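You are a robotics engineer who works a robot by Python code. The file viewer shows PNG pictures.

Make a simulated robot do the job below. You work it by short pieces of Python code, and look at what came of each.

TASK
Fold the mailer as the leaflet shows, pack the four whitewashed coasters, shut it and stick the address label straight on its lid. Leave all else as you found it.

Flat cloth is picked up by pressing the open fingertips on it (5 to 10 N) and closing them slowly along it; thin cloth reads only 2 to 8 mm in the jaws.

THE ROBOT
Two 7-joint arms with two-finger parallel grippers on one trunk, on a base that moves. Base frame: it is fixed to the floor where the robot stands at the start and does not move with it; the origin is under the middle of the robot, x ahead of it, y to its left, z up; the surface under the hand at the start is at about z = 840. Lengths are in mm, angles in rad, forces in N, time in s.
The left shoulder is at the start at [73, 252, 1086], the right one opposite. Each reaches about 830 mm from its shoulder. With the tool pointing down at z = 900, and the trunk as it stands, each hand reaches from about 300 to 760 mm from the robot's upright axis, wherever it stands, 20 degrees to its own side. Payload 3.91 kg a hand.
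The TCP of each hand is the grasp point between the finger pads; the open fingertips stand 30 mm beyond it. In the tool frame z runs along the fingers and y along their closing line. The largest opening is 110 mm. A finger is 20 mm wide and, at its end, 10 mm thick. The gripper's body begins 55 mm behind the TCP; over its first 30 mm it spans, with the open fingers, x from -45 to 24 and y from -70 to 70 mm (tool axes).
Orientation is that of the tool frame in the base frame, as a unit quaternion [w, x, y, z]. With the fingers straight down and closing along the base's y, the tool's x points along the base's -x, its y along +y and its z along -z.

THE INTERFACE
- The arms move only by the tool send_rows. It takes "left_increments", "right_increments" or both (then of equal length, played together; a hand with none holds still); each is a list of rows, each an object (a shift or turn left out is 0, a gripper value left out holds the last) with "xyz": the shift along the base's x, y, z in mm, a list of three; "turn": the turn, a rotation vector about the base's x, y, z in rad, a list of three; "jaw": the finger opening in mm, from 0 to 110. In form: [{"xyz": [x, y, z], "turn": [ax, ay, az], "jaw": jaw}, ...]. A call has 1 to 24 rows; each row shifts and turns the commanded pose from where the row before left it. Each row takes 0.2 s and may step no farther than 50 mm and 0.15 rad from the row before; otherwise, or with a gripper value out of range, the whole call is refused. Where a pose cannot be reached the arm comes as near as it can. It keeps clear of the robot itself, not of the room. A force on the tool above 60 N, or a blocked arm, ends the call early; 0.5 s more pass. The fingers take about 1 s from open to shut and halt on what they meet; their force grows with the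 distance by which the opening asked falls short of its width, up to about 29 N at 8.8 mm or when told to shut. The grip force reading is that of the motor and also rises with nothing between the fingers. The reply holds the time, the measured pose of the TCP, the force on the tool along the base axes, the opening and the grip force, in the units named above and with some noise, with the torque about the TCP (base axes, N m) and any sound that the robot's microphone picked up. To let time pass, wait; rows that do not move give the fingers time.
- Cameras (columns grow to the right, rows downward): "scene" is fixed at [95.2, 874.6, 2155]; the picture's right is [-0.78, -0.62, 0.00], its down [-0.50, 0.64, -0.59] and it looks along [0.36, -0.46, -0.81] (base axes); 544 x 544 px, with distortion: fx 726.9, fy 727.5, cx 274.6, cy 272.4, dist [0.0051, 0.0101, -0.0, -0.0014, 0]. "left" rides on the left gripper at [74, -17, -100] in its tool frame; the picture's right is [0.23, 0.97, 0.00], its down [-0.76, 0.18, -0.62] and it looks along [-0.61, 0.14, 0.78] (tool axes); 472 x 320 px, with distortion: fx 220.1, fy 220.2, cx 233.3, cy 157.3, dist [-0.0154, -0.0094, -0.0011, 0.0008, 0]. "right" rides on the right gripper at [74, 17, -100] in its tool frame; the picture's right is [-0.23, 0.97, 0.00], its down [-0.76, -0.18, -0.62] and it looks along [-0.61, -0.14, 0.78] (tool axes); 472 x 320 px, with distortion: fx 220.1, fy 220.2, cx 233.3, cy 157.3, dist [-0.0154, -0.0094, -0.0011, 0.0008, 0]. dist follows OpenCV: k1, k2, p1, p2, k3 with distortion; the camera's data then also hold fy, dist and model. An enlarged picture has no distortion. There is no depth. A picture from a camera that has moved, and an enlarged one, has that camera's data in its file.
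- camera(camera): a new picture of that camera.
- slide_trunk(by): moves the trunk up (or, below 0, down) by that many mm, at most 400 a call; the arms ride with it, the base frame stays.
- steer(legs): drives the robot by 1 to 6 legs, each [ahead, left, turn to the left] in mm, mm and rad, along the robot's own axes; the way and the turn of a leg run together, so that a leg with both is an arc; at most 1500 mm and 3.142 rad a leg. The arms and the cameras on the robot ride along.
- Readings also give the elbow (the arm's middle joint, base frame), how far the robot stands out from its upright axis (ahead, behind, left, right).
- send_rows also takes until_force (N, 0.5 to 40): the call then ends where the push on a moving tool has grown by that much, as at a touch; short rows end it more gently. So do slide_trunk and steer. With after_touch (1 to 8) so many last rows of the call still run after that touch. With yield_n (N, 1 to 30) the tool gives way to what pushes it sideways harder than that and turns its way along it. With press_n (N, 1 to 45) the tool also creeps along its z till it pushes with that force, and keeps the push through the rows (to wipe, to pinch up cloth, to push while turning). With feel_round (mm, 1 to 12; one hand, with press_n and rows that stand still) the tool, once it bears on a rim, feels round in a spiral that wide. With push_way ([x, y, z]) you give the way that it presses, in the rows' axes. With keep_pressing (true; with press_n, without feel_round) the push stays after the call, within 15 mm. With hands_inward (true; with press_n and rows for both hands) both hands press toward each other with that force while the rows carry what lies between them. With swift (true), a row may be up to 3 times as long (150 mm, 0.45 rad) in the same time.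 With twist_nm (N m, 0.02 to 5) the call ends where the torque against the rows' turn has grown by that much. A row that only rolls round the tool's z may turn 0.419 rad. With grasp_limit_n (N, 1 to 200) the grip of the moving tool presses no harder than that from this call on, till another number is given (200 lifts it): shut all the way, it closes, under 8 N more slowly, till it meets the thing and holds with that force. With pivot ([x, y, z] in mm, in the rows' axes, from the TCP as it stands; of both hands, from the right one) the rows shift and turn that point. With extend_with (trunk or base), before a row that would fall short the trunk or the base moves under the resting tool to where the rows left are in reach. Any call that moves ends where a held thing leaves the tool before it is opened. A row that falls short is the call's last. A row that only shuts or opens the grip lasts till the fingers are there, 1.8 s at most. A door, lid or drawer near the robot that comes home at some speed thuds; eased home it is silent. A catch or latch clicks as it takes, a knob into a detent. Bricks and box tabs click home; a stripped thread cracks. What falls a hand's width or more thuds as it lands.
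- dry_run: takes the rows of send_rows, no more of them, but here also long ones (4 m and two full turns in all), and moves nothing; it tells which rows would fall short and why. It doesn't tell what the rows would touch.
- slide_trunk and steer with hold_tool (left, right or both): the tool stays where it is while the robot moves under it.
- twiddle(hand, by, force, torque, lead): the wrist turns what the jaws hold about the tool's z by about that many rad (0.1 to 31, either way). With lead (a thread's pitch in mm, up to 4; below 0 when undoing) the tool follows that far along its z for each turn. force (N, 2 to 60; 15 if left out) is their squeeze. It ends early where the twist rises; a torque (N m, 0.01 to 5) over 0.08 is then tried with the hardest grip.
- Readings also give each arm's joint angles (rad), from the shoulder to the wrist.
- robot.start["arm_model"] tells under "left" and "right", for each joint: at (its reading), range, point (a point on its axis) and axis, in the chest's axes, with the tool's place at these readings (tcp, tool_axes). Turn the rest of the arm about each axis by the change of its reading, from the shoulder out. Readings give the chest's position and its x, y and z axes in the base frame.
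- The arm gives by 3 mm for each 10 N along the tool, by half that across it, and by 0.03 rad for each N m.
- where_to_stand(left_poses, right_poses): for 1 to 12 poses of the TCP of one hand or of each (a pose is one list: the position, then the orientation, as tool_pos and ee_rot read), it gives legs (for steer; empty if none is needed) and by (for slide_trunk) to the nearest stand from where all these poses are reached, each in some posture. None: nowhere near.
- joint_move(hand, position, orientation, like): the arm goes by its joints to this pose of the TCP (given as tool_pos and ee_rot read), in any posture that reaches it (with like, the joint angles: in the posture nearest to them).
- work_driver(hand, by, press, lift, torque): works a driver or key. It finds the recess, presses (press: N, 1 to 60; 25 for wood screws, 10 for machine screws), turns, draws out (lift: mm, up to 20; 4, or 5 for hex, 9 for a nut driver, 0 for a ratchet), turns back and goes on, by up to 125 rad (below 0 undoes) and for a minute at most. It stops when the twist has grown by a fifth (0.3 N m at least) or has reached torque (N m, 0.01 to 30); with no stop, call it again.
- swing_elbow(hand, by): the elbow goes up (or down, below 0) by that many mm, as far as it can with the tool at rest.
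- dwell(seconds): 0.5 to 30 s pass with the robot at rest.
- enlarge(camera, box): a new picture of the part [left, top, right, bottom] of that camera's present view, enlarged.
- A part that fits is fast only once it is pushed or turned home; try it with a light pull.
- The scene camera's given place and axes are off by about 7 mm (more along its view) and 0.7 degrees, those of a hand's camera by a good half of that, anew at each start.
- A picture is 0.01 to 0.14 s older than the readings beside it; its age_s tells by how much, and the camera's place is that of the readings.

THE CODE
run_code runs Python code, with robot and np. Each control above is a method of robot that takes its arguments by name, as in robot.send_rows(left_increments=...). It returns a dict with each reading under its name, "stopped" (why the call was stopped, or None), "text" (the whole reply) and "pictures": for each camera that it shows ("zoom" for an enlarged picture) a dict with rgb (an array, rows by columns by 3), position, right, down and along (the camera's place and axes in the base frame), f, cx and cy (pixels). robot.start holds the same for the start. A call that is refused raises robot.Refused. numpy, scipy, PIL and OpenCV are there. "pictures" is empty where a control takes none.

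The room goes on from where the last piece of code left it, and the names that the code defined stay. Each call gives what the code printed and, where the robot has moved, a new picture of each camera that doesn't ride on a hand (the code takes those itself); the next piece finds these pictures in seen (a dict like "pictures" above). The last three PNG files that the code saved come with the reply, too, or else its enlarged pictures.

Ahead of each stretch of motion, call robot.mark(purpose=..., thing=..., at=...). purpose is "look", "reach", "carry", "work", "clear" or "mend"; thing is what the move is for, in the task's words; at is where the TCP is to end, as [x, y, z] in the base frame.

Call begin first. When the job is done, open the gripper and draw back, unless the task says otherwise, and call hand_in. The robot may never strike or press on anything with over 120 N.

Request:
begin()

```text
The code runs in /workdir/runs/start0.
t: 0.0
left_tool_pos: [446.1, 355.0, 1140.0]
left_ee_rot: [0.0, 0.0, 1.0, 0.0]
left_contact_force: [0.1, 0.2, -0.5]
left_moment: [0.01, 0.01, 0.03]
left_gripper_width: 110.2
left_finger_force: 0.0
left_joint angles: [0.157, 2.246, 0.707, 1.747, 2.224, -1.656, 0.569]
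left_elbow: [174.5, 497.6, 1283.8]
right_tool_pos: [359.7, -65.0, 1112.9]
right_ee_rot: [0.0, 0.0, 1.0, 0.0]
right_contact_force: [0.6, -0.7, -0.4]
right_moment: [0.0, -0.03, 0.02]
right_gripper_width: 110.2
right_finger_force: 0.0
right_joint angles: [2.297, 0.337, -1.059, 1.967, -1.15, 2.011, -1.368]
right_elbow: [387.1, -338.9, 1162.1]
trunk travel left (down, up): [-350.0, 164.0]
robot x, y, heading: [1.7, 2.2, 0.001]
stands out: [497.0, 306.0, 580.0, 407.0]
chest position: [55.6, 0.1, 1096.8]
chest axes: [[0.8595, 0.0, -0.5112], [0.0, 1.0, 0.0], [0.5112, 0.0, 0.8595]]
at 0 s; pictures: scene
```

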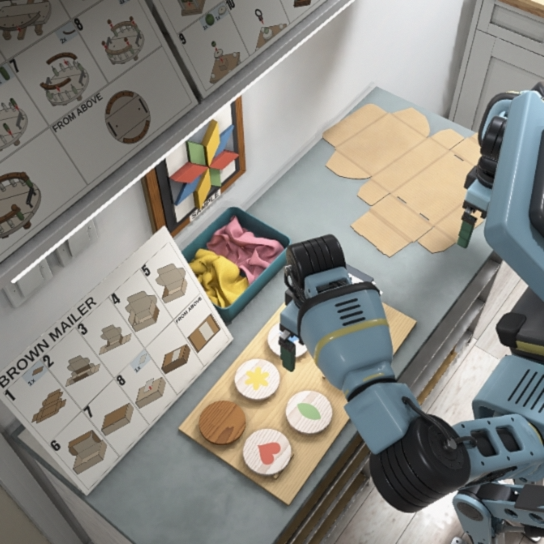

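```python
import numpy as np, cv2
from PIL import Image
print(robot.start.keys())
print(robot.start["arm_model"])
r=robot.enlarge(camera="scene", box=[0,220,240,500])
z=r["pictures"]["zoom"]; print({k:(v if k!='rgb' else v.shape) for k,v in z.items()})
Image.fromarray(z["rgb"]).save("leaf.png")
r=robot.camera(camera="left"); Image.fromarray(r["pictures"]["left"]["rgb"]).resize((944,640),Image.LANCZOS).save("l.png")
r=robot.camera(camera="right"); Image.fromarray(r["pictures"]["right"]["rgb"]).resize((944,640),Image.LANCZOS).save("r.png")
print(r["text"])
```

```text
dict_keys(['stopped', 'text', 't', 'left_tool_pos', 'left_ee_rot', 'left_contact_force', 'left_moment', 'left_gripper_width', 'left_finger_force', 'left_joint angles', 'left_elbow', 'right_tool_pos', 'right_ee_rot', 'right_contact_force', 'right_moment', 'right_gripper_width', 'right_finger_force', 'right_joint angles', 'right_elbow', 'trunk travel left (down, up)', 'robot x, y, heading', 'stands out', 'chest position', 'chest axes', 'pictures', 'arm_model'])
{'left': {'at': [0.15778, 2.24589, 0.70703, 1.7469, 2.22337, -1.65632, 0.56845], 'range': [[-1.15192, 2.96706], [-0.40143, 2.56563], [-2.56563, 2.56563], [0.03491, 2.51327], [-2.86234, 2.86234], [-2.00713, 2.00713], [-3.00197, 3.00197]], 'point': [[20.0, 182.0, 0.0], [20.0, 252.0, 0.0], [10.2, 329.9, 61.6], [7.4, 499.6, 224.0], [74.7, 467.8, 294.9], [216.3, 355.8, 399.9], [244.5, 355.8, 352.6]], 'axis': [[0.0, -1.0, 0.0], [0.9876, 0.0, 0.1572], [0.0982, -0.7807, -0.6172], [0.7348, 0.4751, -0.484], [-0.678, 0.5364, -0.5026], [-0.4627, -0.8427, -0.2752], [-0.5112, 0.0, 0.8594]], 'slides': [False, False, False, False, False, False, False], 'tcp': [313.5, 355.8, 236.6], 'tool_axes': [[-0.8594, 0.0001, -0.5112], [0.0, 1.0, 0.0], [0.5112, 0.0, -0.8594]]}, 'right':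 {'at': [2.29633, 0.33632, -1.06011, 1.96681, -1.1507, 2.00992, -1.36886], 'range': [[-1.15192, 2.96706], [-0.40143, 2.56563], [-2.56563, 2.56563], [0.03491, 2.51327], [-2.86234, 2.86234], [-2.00713, 2.00713], [-3.00197, 3.00197]], 'point': [[20.0, -182.0, 0.0], [20.0, -252.0, 0.0], [90.5, -284.9, 62.5], [251.8, -337.1, 225.1], [233.4, -249.5, 275.7], [155.5, -64.2, 332.5], [183.6, -64.2, 285.2]], 'axis': [[0.0, -1.0, 0.0], [0.6635, 0.0, -0.7482], [0.7063, -0.33, 0.6263], [-0.6995, -0.4614, 0.5457], [-0.3729, 0.8871, 0.272], [-0.8419, -0.2002, -0.5012], [0.5117, -0.0007, -0.8592]], 'slides': [False, False, False, False, False, False, False], 'tcp': [252.7, -64.3, 169.3], 'tool_axes': [[-0.8592, 0.0003, -0.5117], [0.0007, 1.0, -0.0004], [0.5117, -0.0007, -0.8592]]}}
{'position': array([  95.2,  874.6, 2155. ]), 'right': array([-0.7844, -0.6203,  0.    ]), 'down': array([-0.5027,  0.6358, -0.5857]), 'along': array([ 0.3633, -0.4594, -0.8105]), 'f': 1414.2, 'cx': 535.3, 'cy': 101.7, 'age_s': 0.075, 'rgb': (544, 544, 3)}
taken
at 0 s; pictures: leaf.png, l.png, r.png
```

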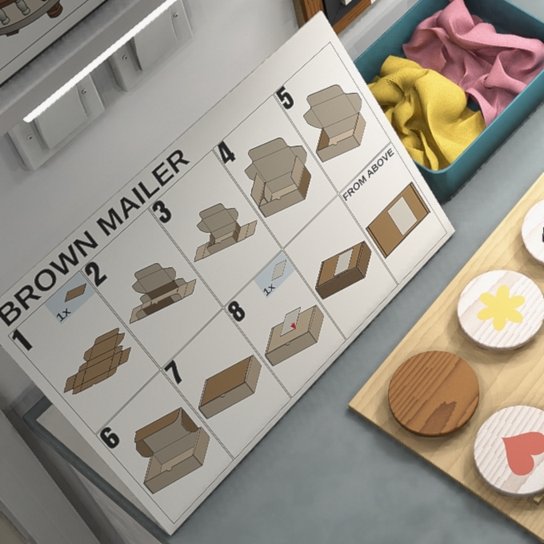

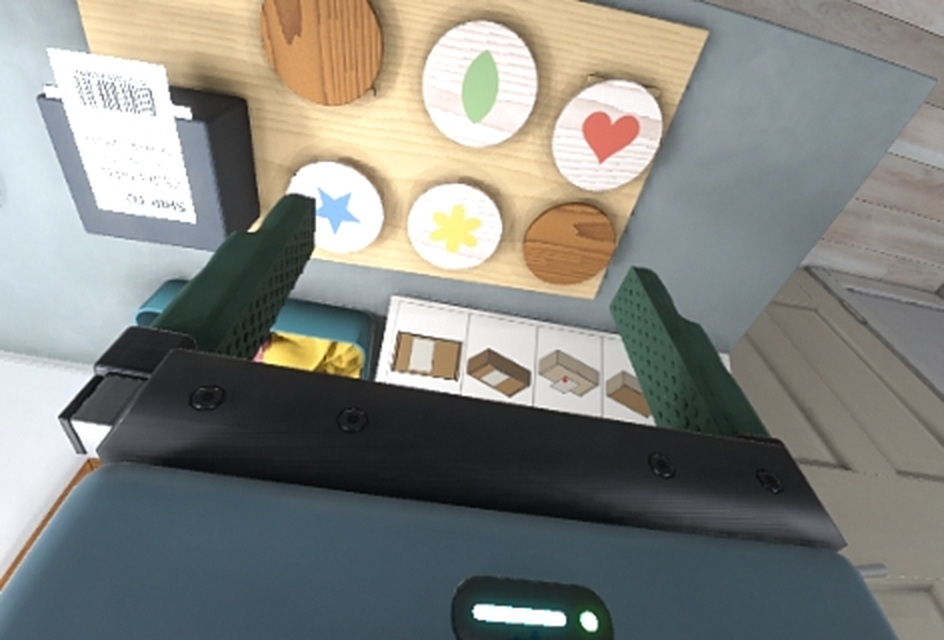

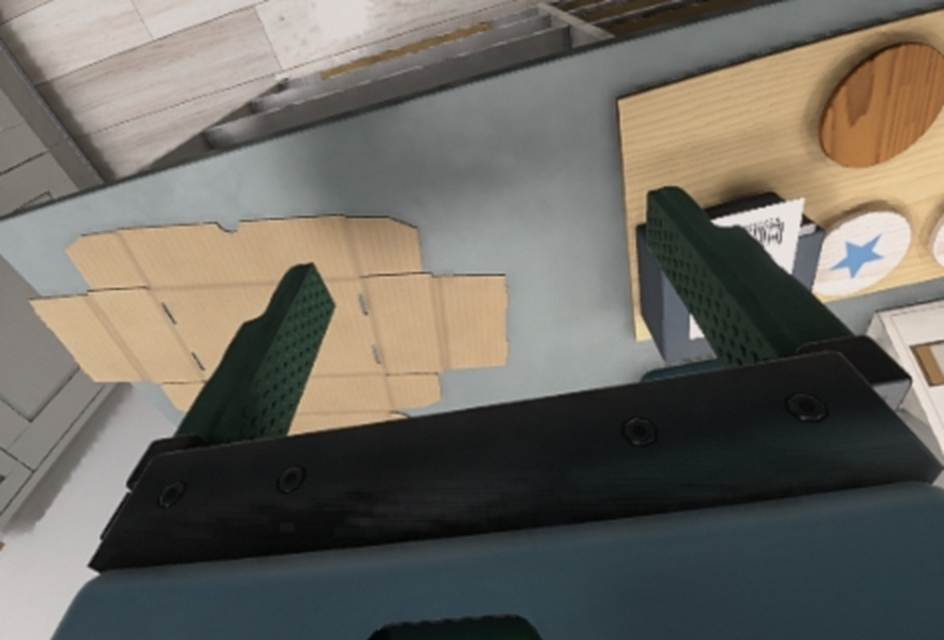

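```python
def zoom(cam,box):
    r=robot.enlarge(camera=cam, box=box); return r["pictures"]["zoom"]
def proj(p,P):
    P=np.atleast_2d(np.array(P,float))-p["position"]
    z=P@p["along"]; x=P@p["right"]/z; y=P@p["down"]/z
    if 'dist' in p:
        k1,k2,p1,p2,k3=p['dist']; r2=x*x+y*y; c=1+k1*r2+k2*r2*r2+k3*r2**3
        x,y=x*c+2*p1*x*y+p2*(r2+2*x*x), y*c+p1*(r2+2*y*y)+2*p2*x*y
    return np.stack([p["cx"]+p["f"]*x,p["cy"]+p.get("fy",p["f"])*y],-1)
def ray(p,uv):
    uv=np.atleast_2d(np.array(uv,float))
    if 'dist' in p:
        K=np.array([[p['f'],0,p['cx']],[0,p.get('fy',p['f']),p['cy']],[0,0,1]])
        xy=cv2.undistortPoints(uv.reshape(-1,1,2),K,np.array(p['dist'],float)).reshape(-1,2)
    else:
        xy=(uv-[p['cx'],p['cy']])/p['f']
    return xy[:,:1]*p['right']+xy[:,1:]*p['down']+p['along']
def back(p,uv,z):
    d=ray(p,uv); t=(z-p['position'][2])/d[:,2]
    return p['position']+d*t[:,None]
S0=robot.start['pictures']['scene']
print({k:(v if k!='rgb' else v.shape) for k,v in S0.items()})
ims=[]
for i,b in enumerate([[15,340,115,440],[85,265,195,375],[50,395,150,495],[130,300,230,400]]):
    z=zoom("scene",b); ims.append(Image.fromarray(z['rgb']).rotate(-35,Image.BICUBIC,expand=False).resize((816,816),Image.LANCZOS))
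W=Image.new("RGB",(1632,816)); W.paste(ims[0],(0,0)); W.paste(ims[1],(816,0)); W.save("a.png")
W=Image.new("RGB",(1632,816)); W.paste(ims[2],(0,0)); W.paste(ims[3],(816,0)); W.save("b.png")
z=zoom("scene",[315,90,495,270]); Zm=z; Image.fromarray(z['rgb']).resize((1088,1088),Image.LANCZOS).save("c.png")
```

```text
{'position': array([  95.2,  874.6, 2155. ]), 'right': array([-0.7844, -0.6203,  0.    ]), 'down': array([-0.5027,  0.6358, -0.5857]), 'along': array([ 0.3633, -0.4594, -0.8105]), 'f': 726.9, 'cx': 274.6, 'cy': 272.4, 'fy': 727.5, 'dist': array([ 0.0051,  0.0101, -0.    , -0.0014,  0.    ]), 'model': 'radial', 'age_s': 0.075, 'rgb': (544, 544, 3)}
at 0 s; pictures: a.png, b.png, c.png
```

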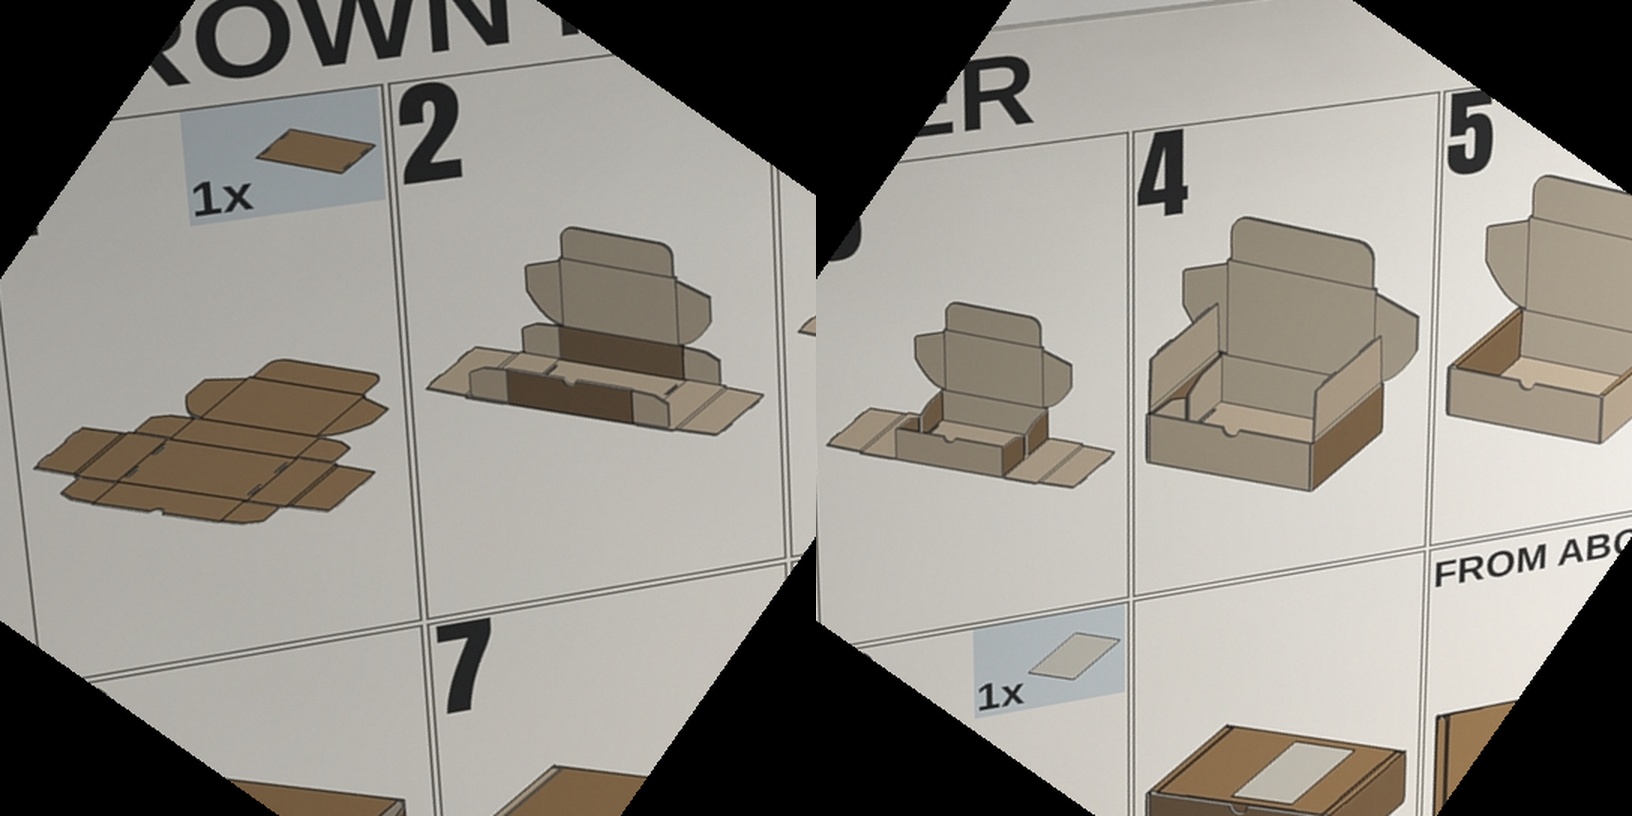

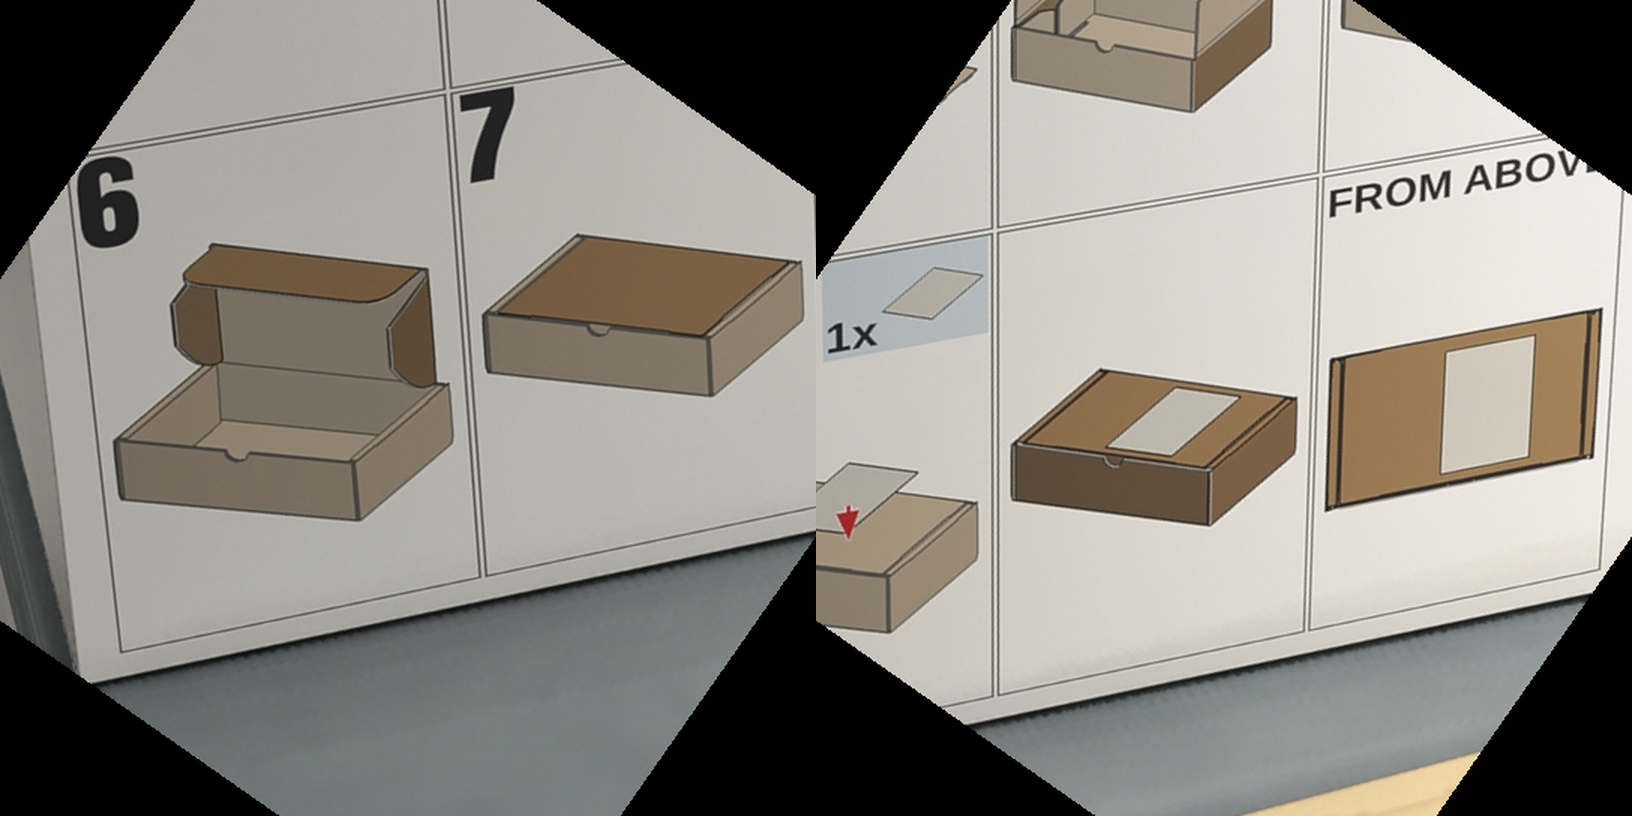

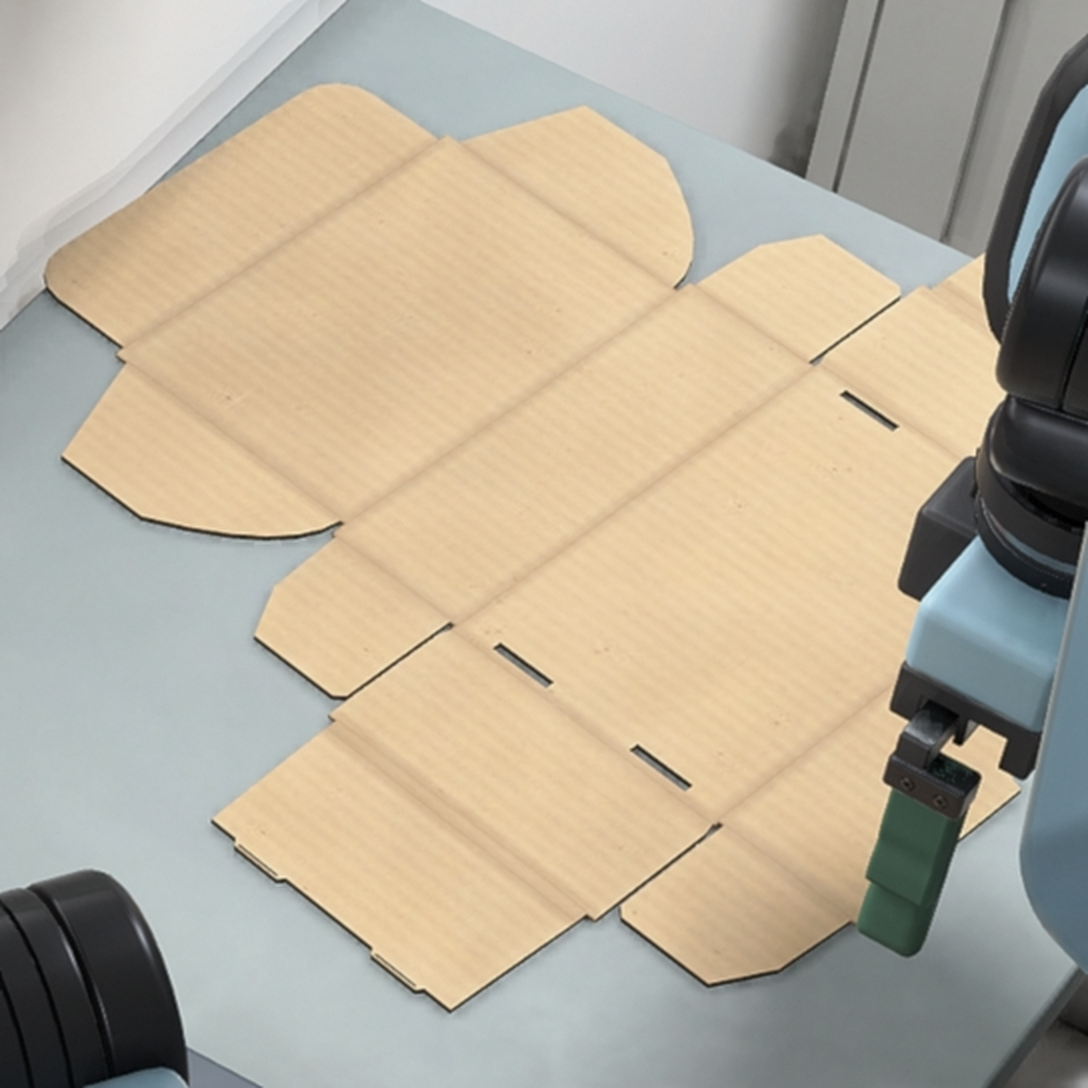

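```python
from PIL import ImageDraw
def ortho(p,xr,yr,z,s=2.0,grid=50):
    # image: up=+x, left=+y
    xs=np.arange(xr[1],xr[0],-1/s); ys=np.arange(yr[1],yr[0],-1/s)
    X,Y=np.meshgrid(xs,ys,indexing='ij')
    P=np.stack([X,Y,np.full_like(X,z)],-1).reshape(-1,3)
    uv=proj(p,P).reshape(X.shape+(2,)).astype(np.float32)
    bad=((P-p['position'])@p['along']<1).reshape(X.shape); uv[bad]=-10
    im=Image.fromarray(cv2.remap(p['rgb'],uv[...,0],uv[...,1],cv2.INTER_CUBIC))
    if grid:
        d=ImageDraw.Draw(im,'RGBA')
        for x in np.arange(np.ceil(xr[0]/grid)*grid,xr[1],grid):
            r=(xr[1]-x)*s; d.line([(0,r),(im.width,r)],fill=(255,0,0,70)); d.text((2,r),str(int(x)),fill=(255,0,0))
        for y in np.arange(np.ceil(yr[0]/grid)*grid,yr[1],grid):
            c=(yr[1]-y)*s; d.line([(c,0),(c,im.height)],fill=(255,0,0,70)); d.text((c+2,2),str(int(y)),fill=(255,0,0))
    return im
ortho(S0,(200,900),(-600,800),840,s=1.1,grid=100).save("a.png")
Zm2=zoom("scene",[315,80,515,280])
ortho(Zm2,(250,850),(-560,60),843,s=2).save("b.png")
R0=robot.camera(camera="right")["pictures"]["right"]; L0=robot.camera(camera="left")["pictures"]["left"]
print(R0['position'],R0['along'])
ortho(R0,(250,850),(-560,60),843,s=2).save("c.png")
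```

```text
[ 287.4  -47.5 1213.1] [ 0.6055 -0.1422 -0.783 ]
at 0 s; pictures: a.png, b.png, c.png
```

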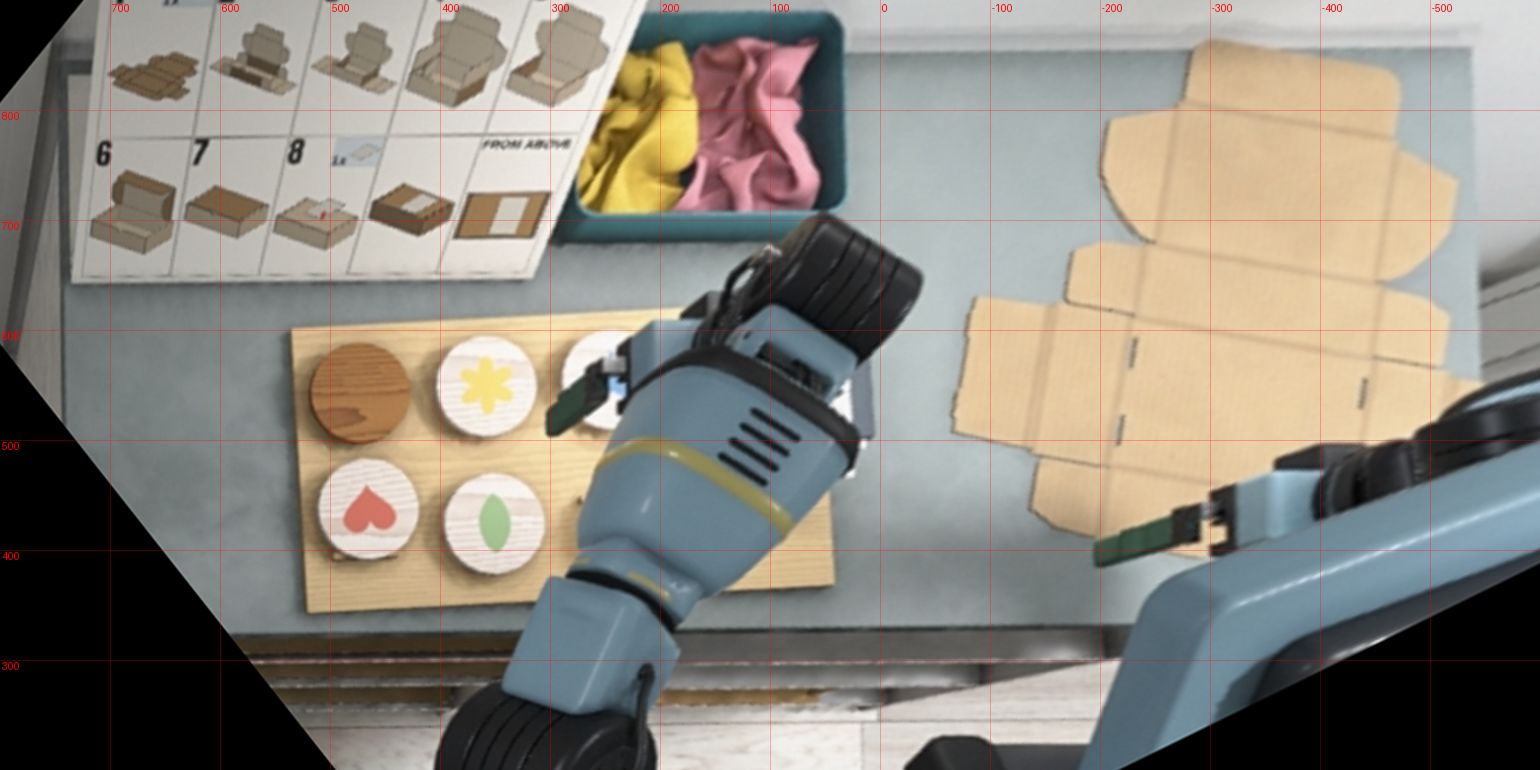

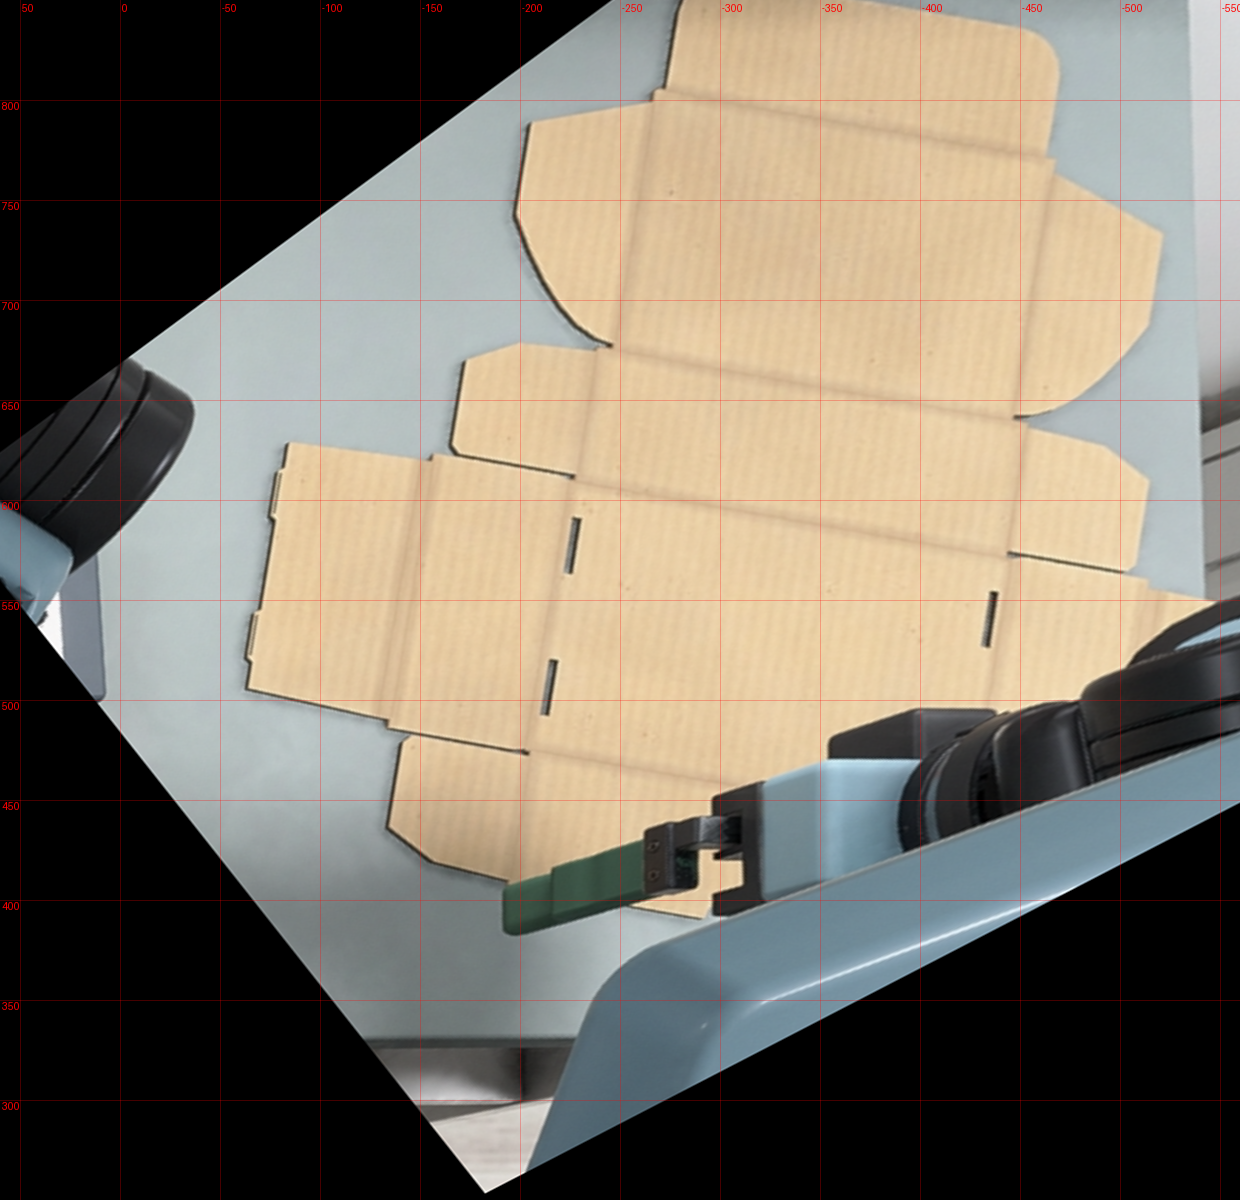

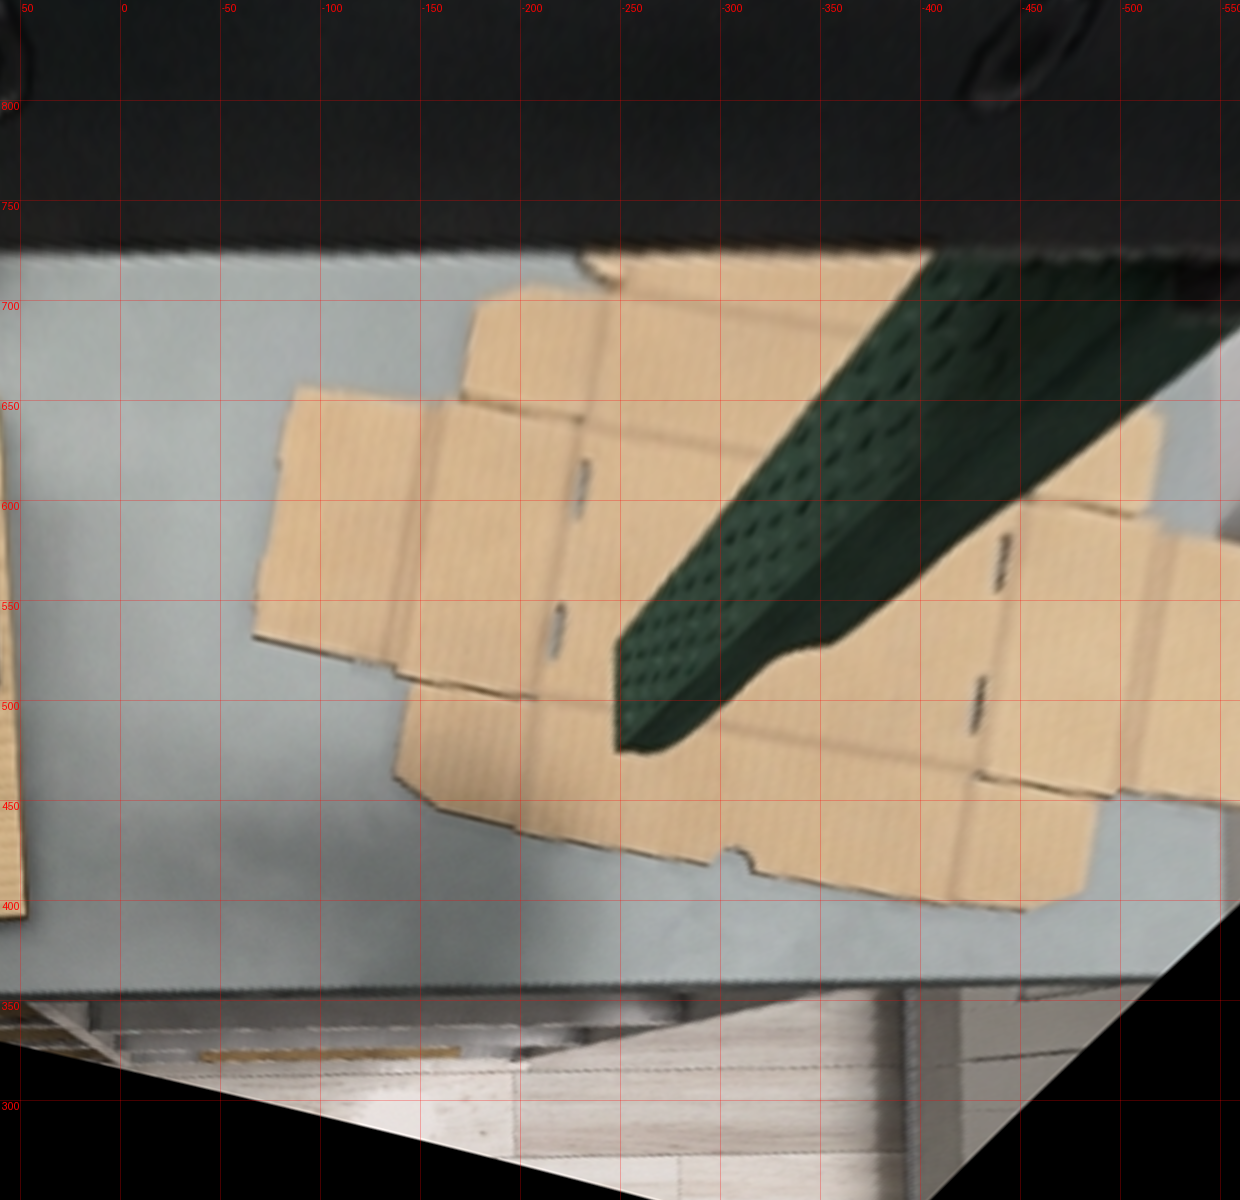

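```python
def tile(ims,name,cols=2,size=None):
    ims=[Image.fromarray(i) if isinstance(i,np.ndarray) else i for i in ims]
    if size: ims=[i.resize((int(i.width*size),int(i.height*size)),Image.LANCZOS) for i in ims]
    w=max(i.width for i in ims); h=max(i.height for i in ims); rows=(len(ims)+cols-1)//cols
    W=Image.new("RGB",(w*cols,h*rows))
    for k,i in enumerate(ims): W.paste(i,((k%cols)*w,(k//cols)*h))
    W.save(name)
zs=[zoom("scene",b) for b in ([345,195,415,265],[400,195,470,265],[315,125,385,195],[390,95,460,165])]
tile([z['rgb'] for z in zs],"a.png",2,1.4)
zr=[zoom("right",b) for b in ([170,100,270,190],[5,105,125,215])]
print(zr[0]['rgb'].shape)
tile([z['rgb'] for z in zr],"b.png",1,2.2)
zl=[zoom("left",b) for b in ([10,10,140,130],[120,0,345,150])]
tile([z['rgb'] for z in zl],"c.png",1,2.2)
```

```text
(319, 472, 3)
at 0 s; pictures: a.png, b.png, c.png
```

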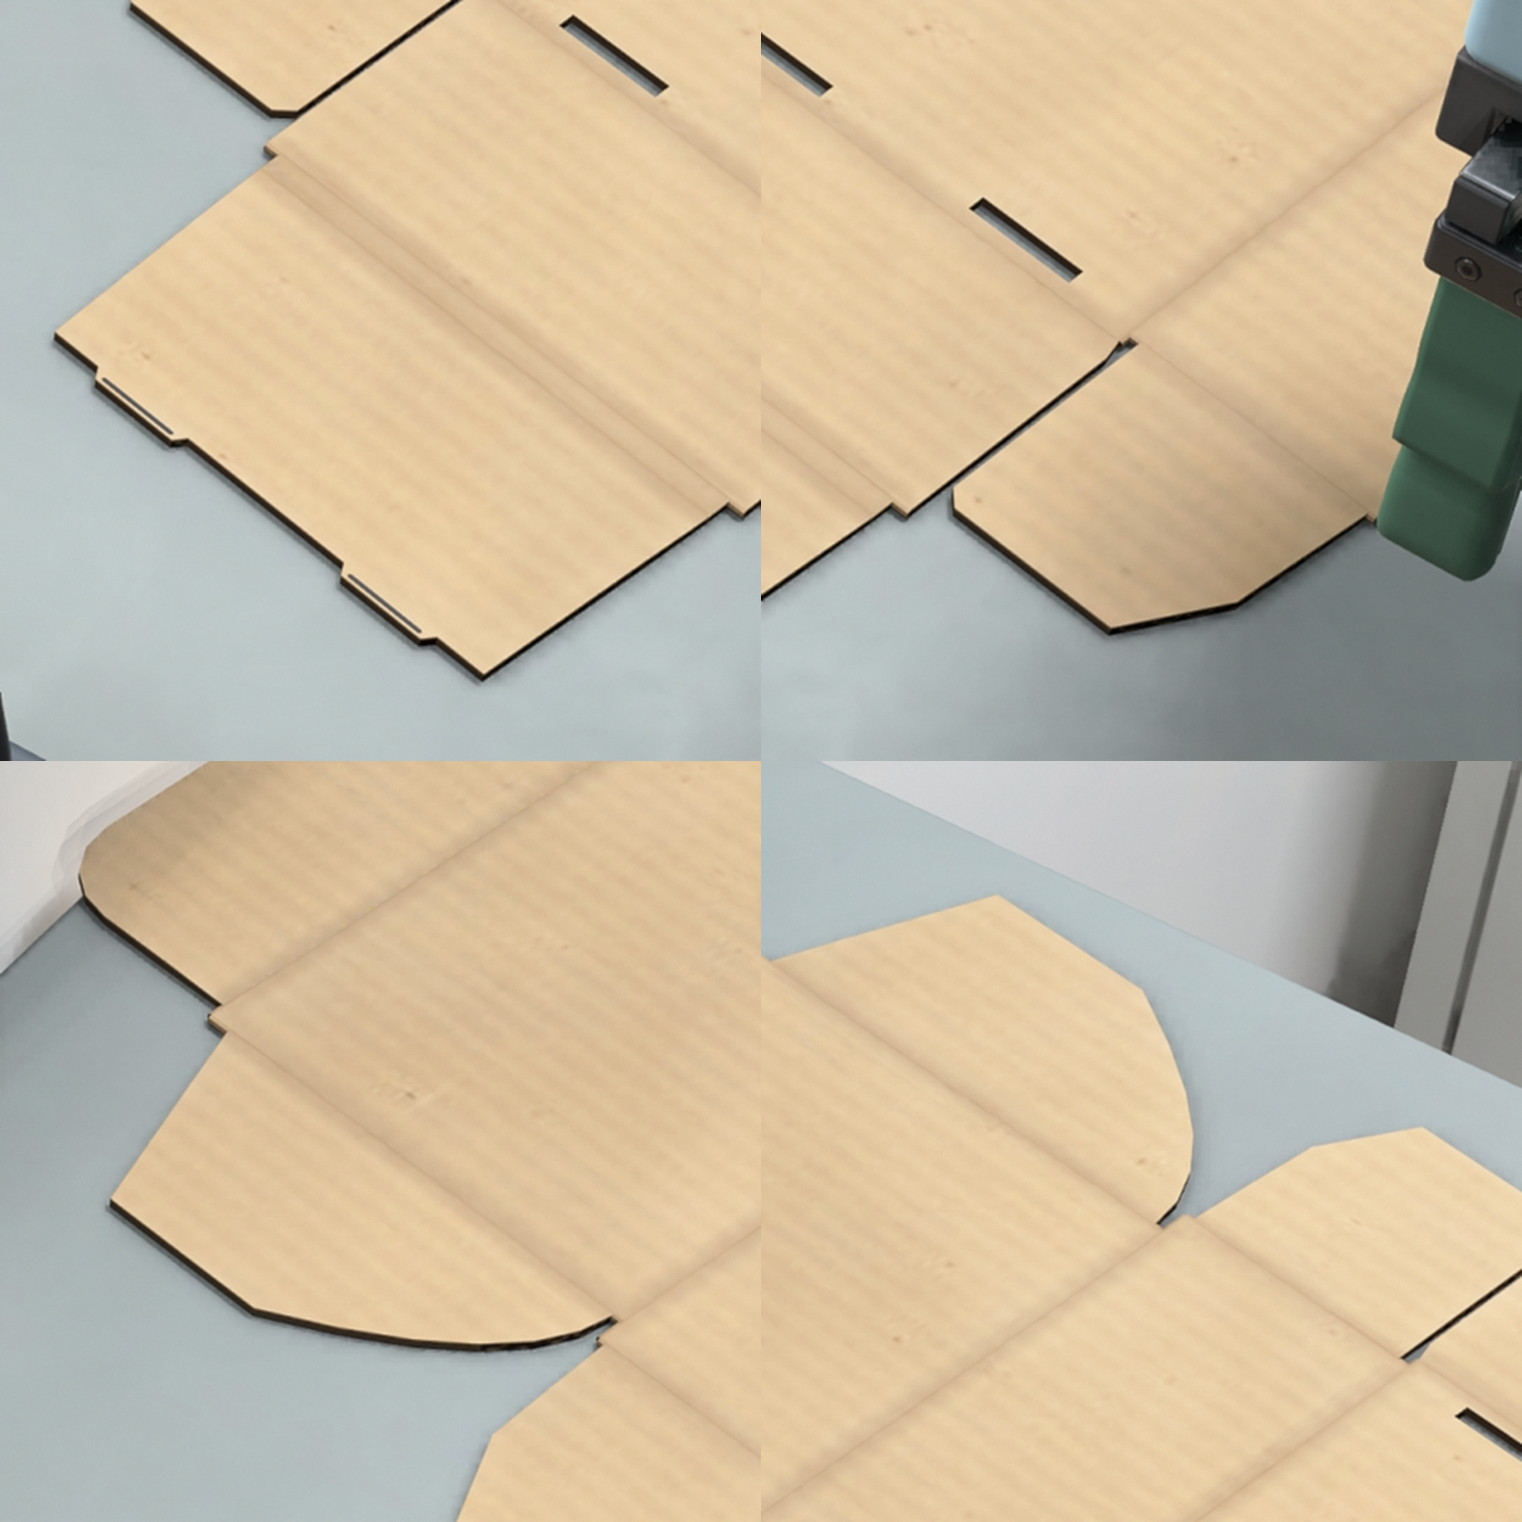

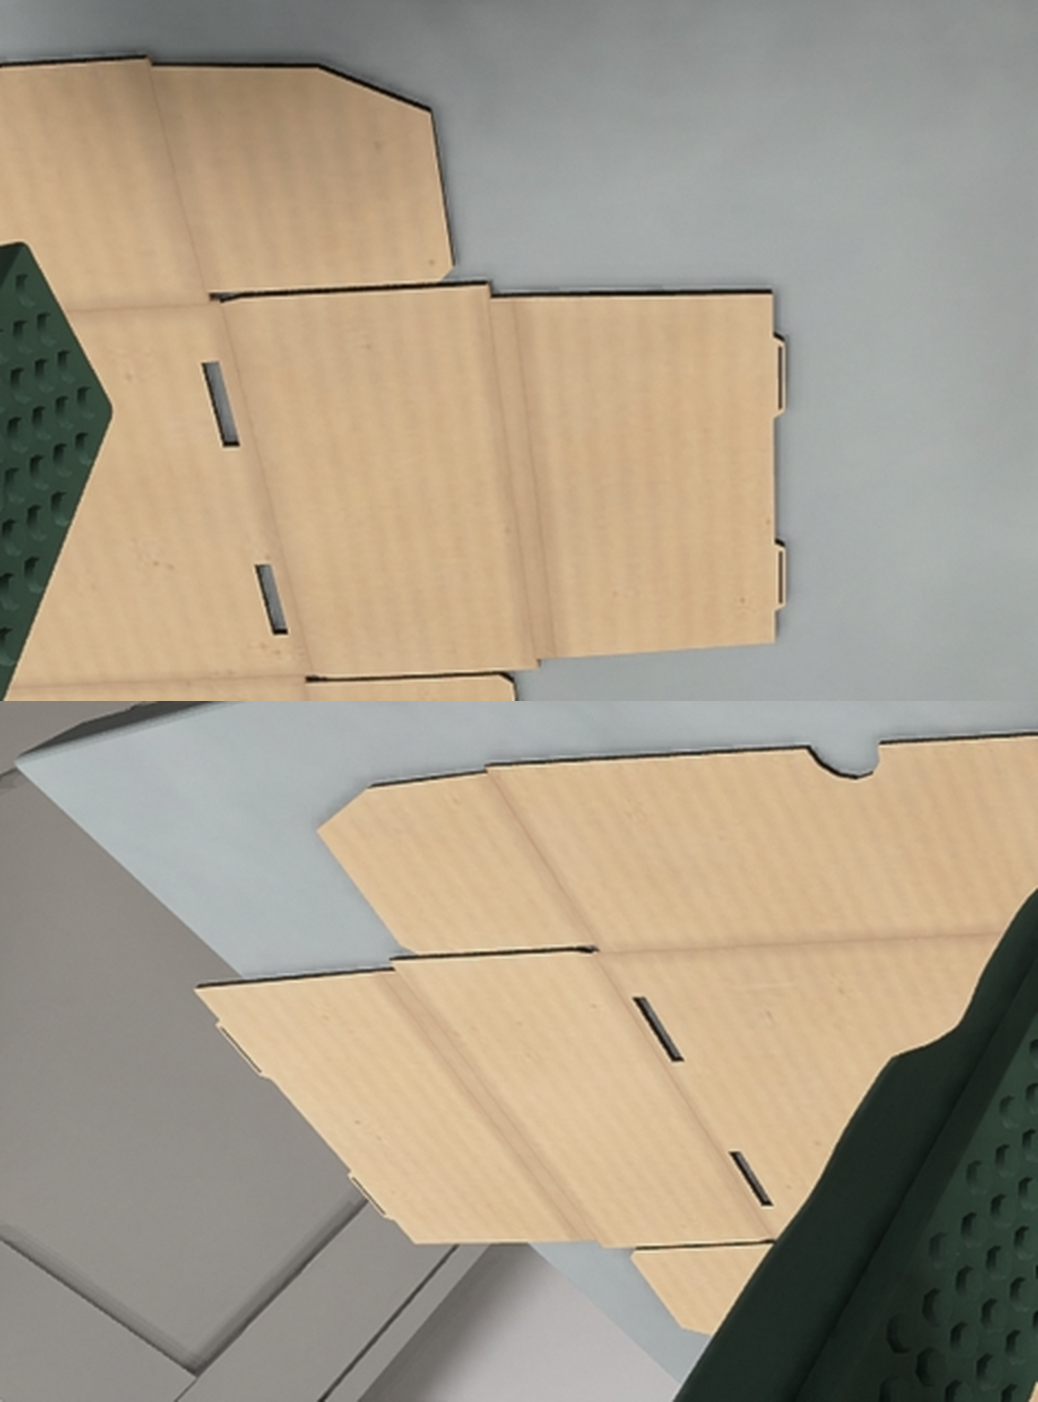

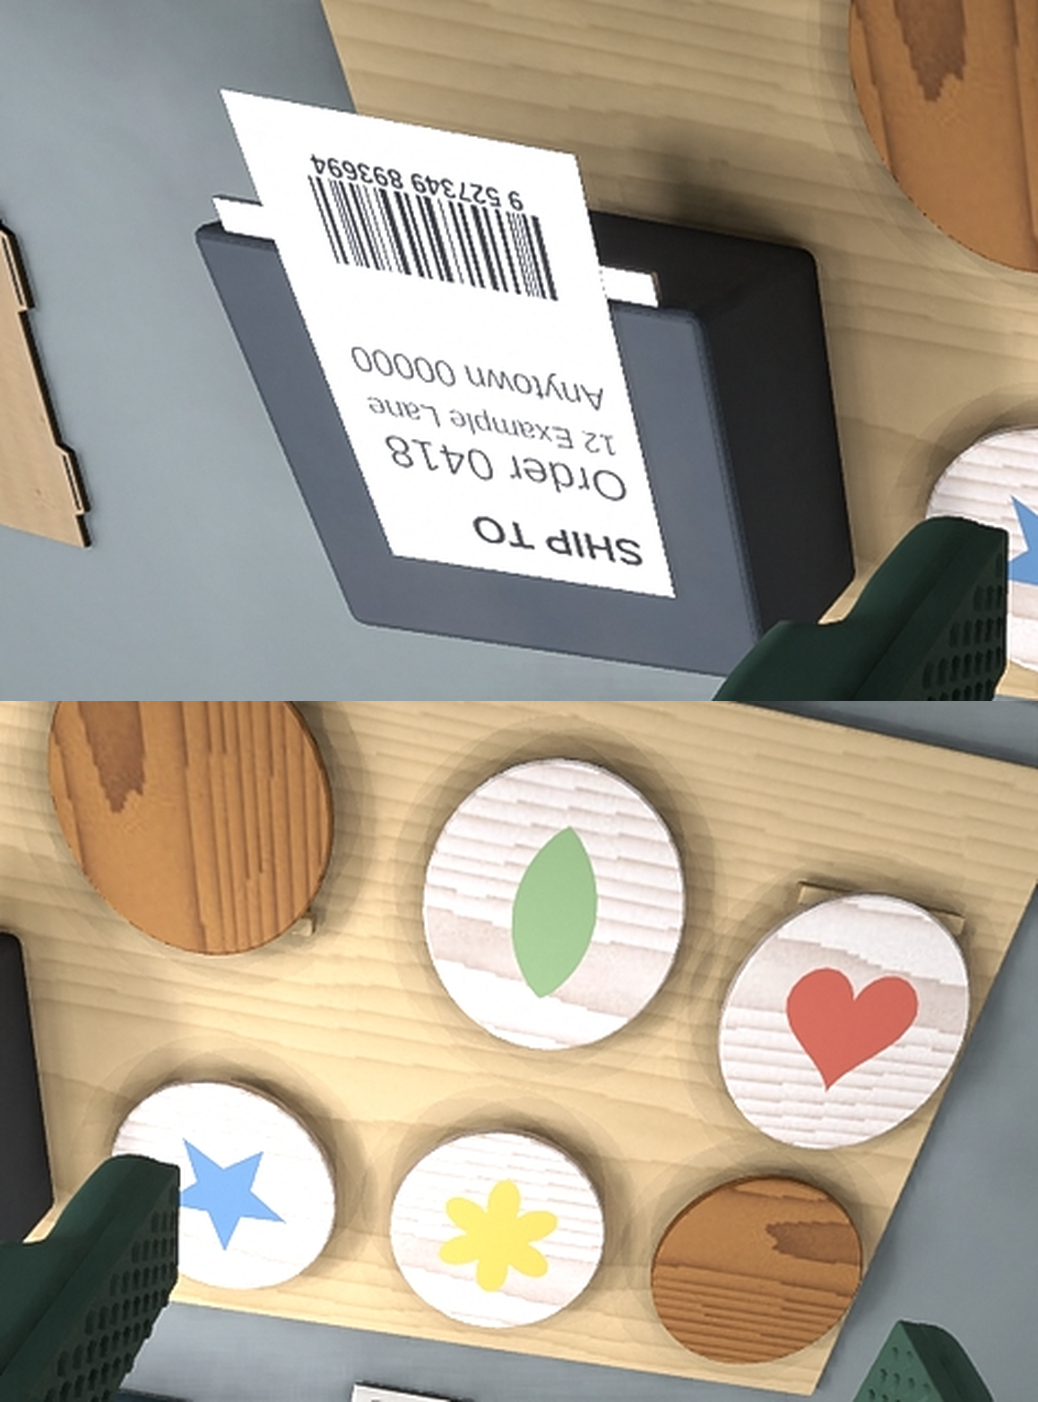

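```python
print(back(R0,[[0,14],[52,90]],0))
ortho(R0,(-200,1400),(-1600,400),0,s=0.6,grid=100).save("a.png")
z=zoom("scene",[344,0,544,200]); Image.fromarray(z['rgb']).resize((1088,1088),Image.LANCZOS).save("b.png")
z=zoom("scene",[0,0,380,380]); Image.fromarray(z['rgb']).resize((1088,1088),Image.LANCZOS).save("c.png"); Zw=z
```

```text
[[  112.13125756 -1163.60580955     0.        ]
 [  506.89752602 -1172.13241564     0.        ]]
at 0 s; pictures: a.png, b.png, c.png
```

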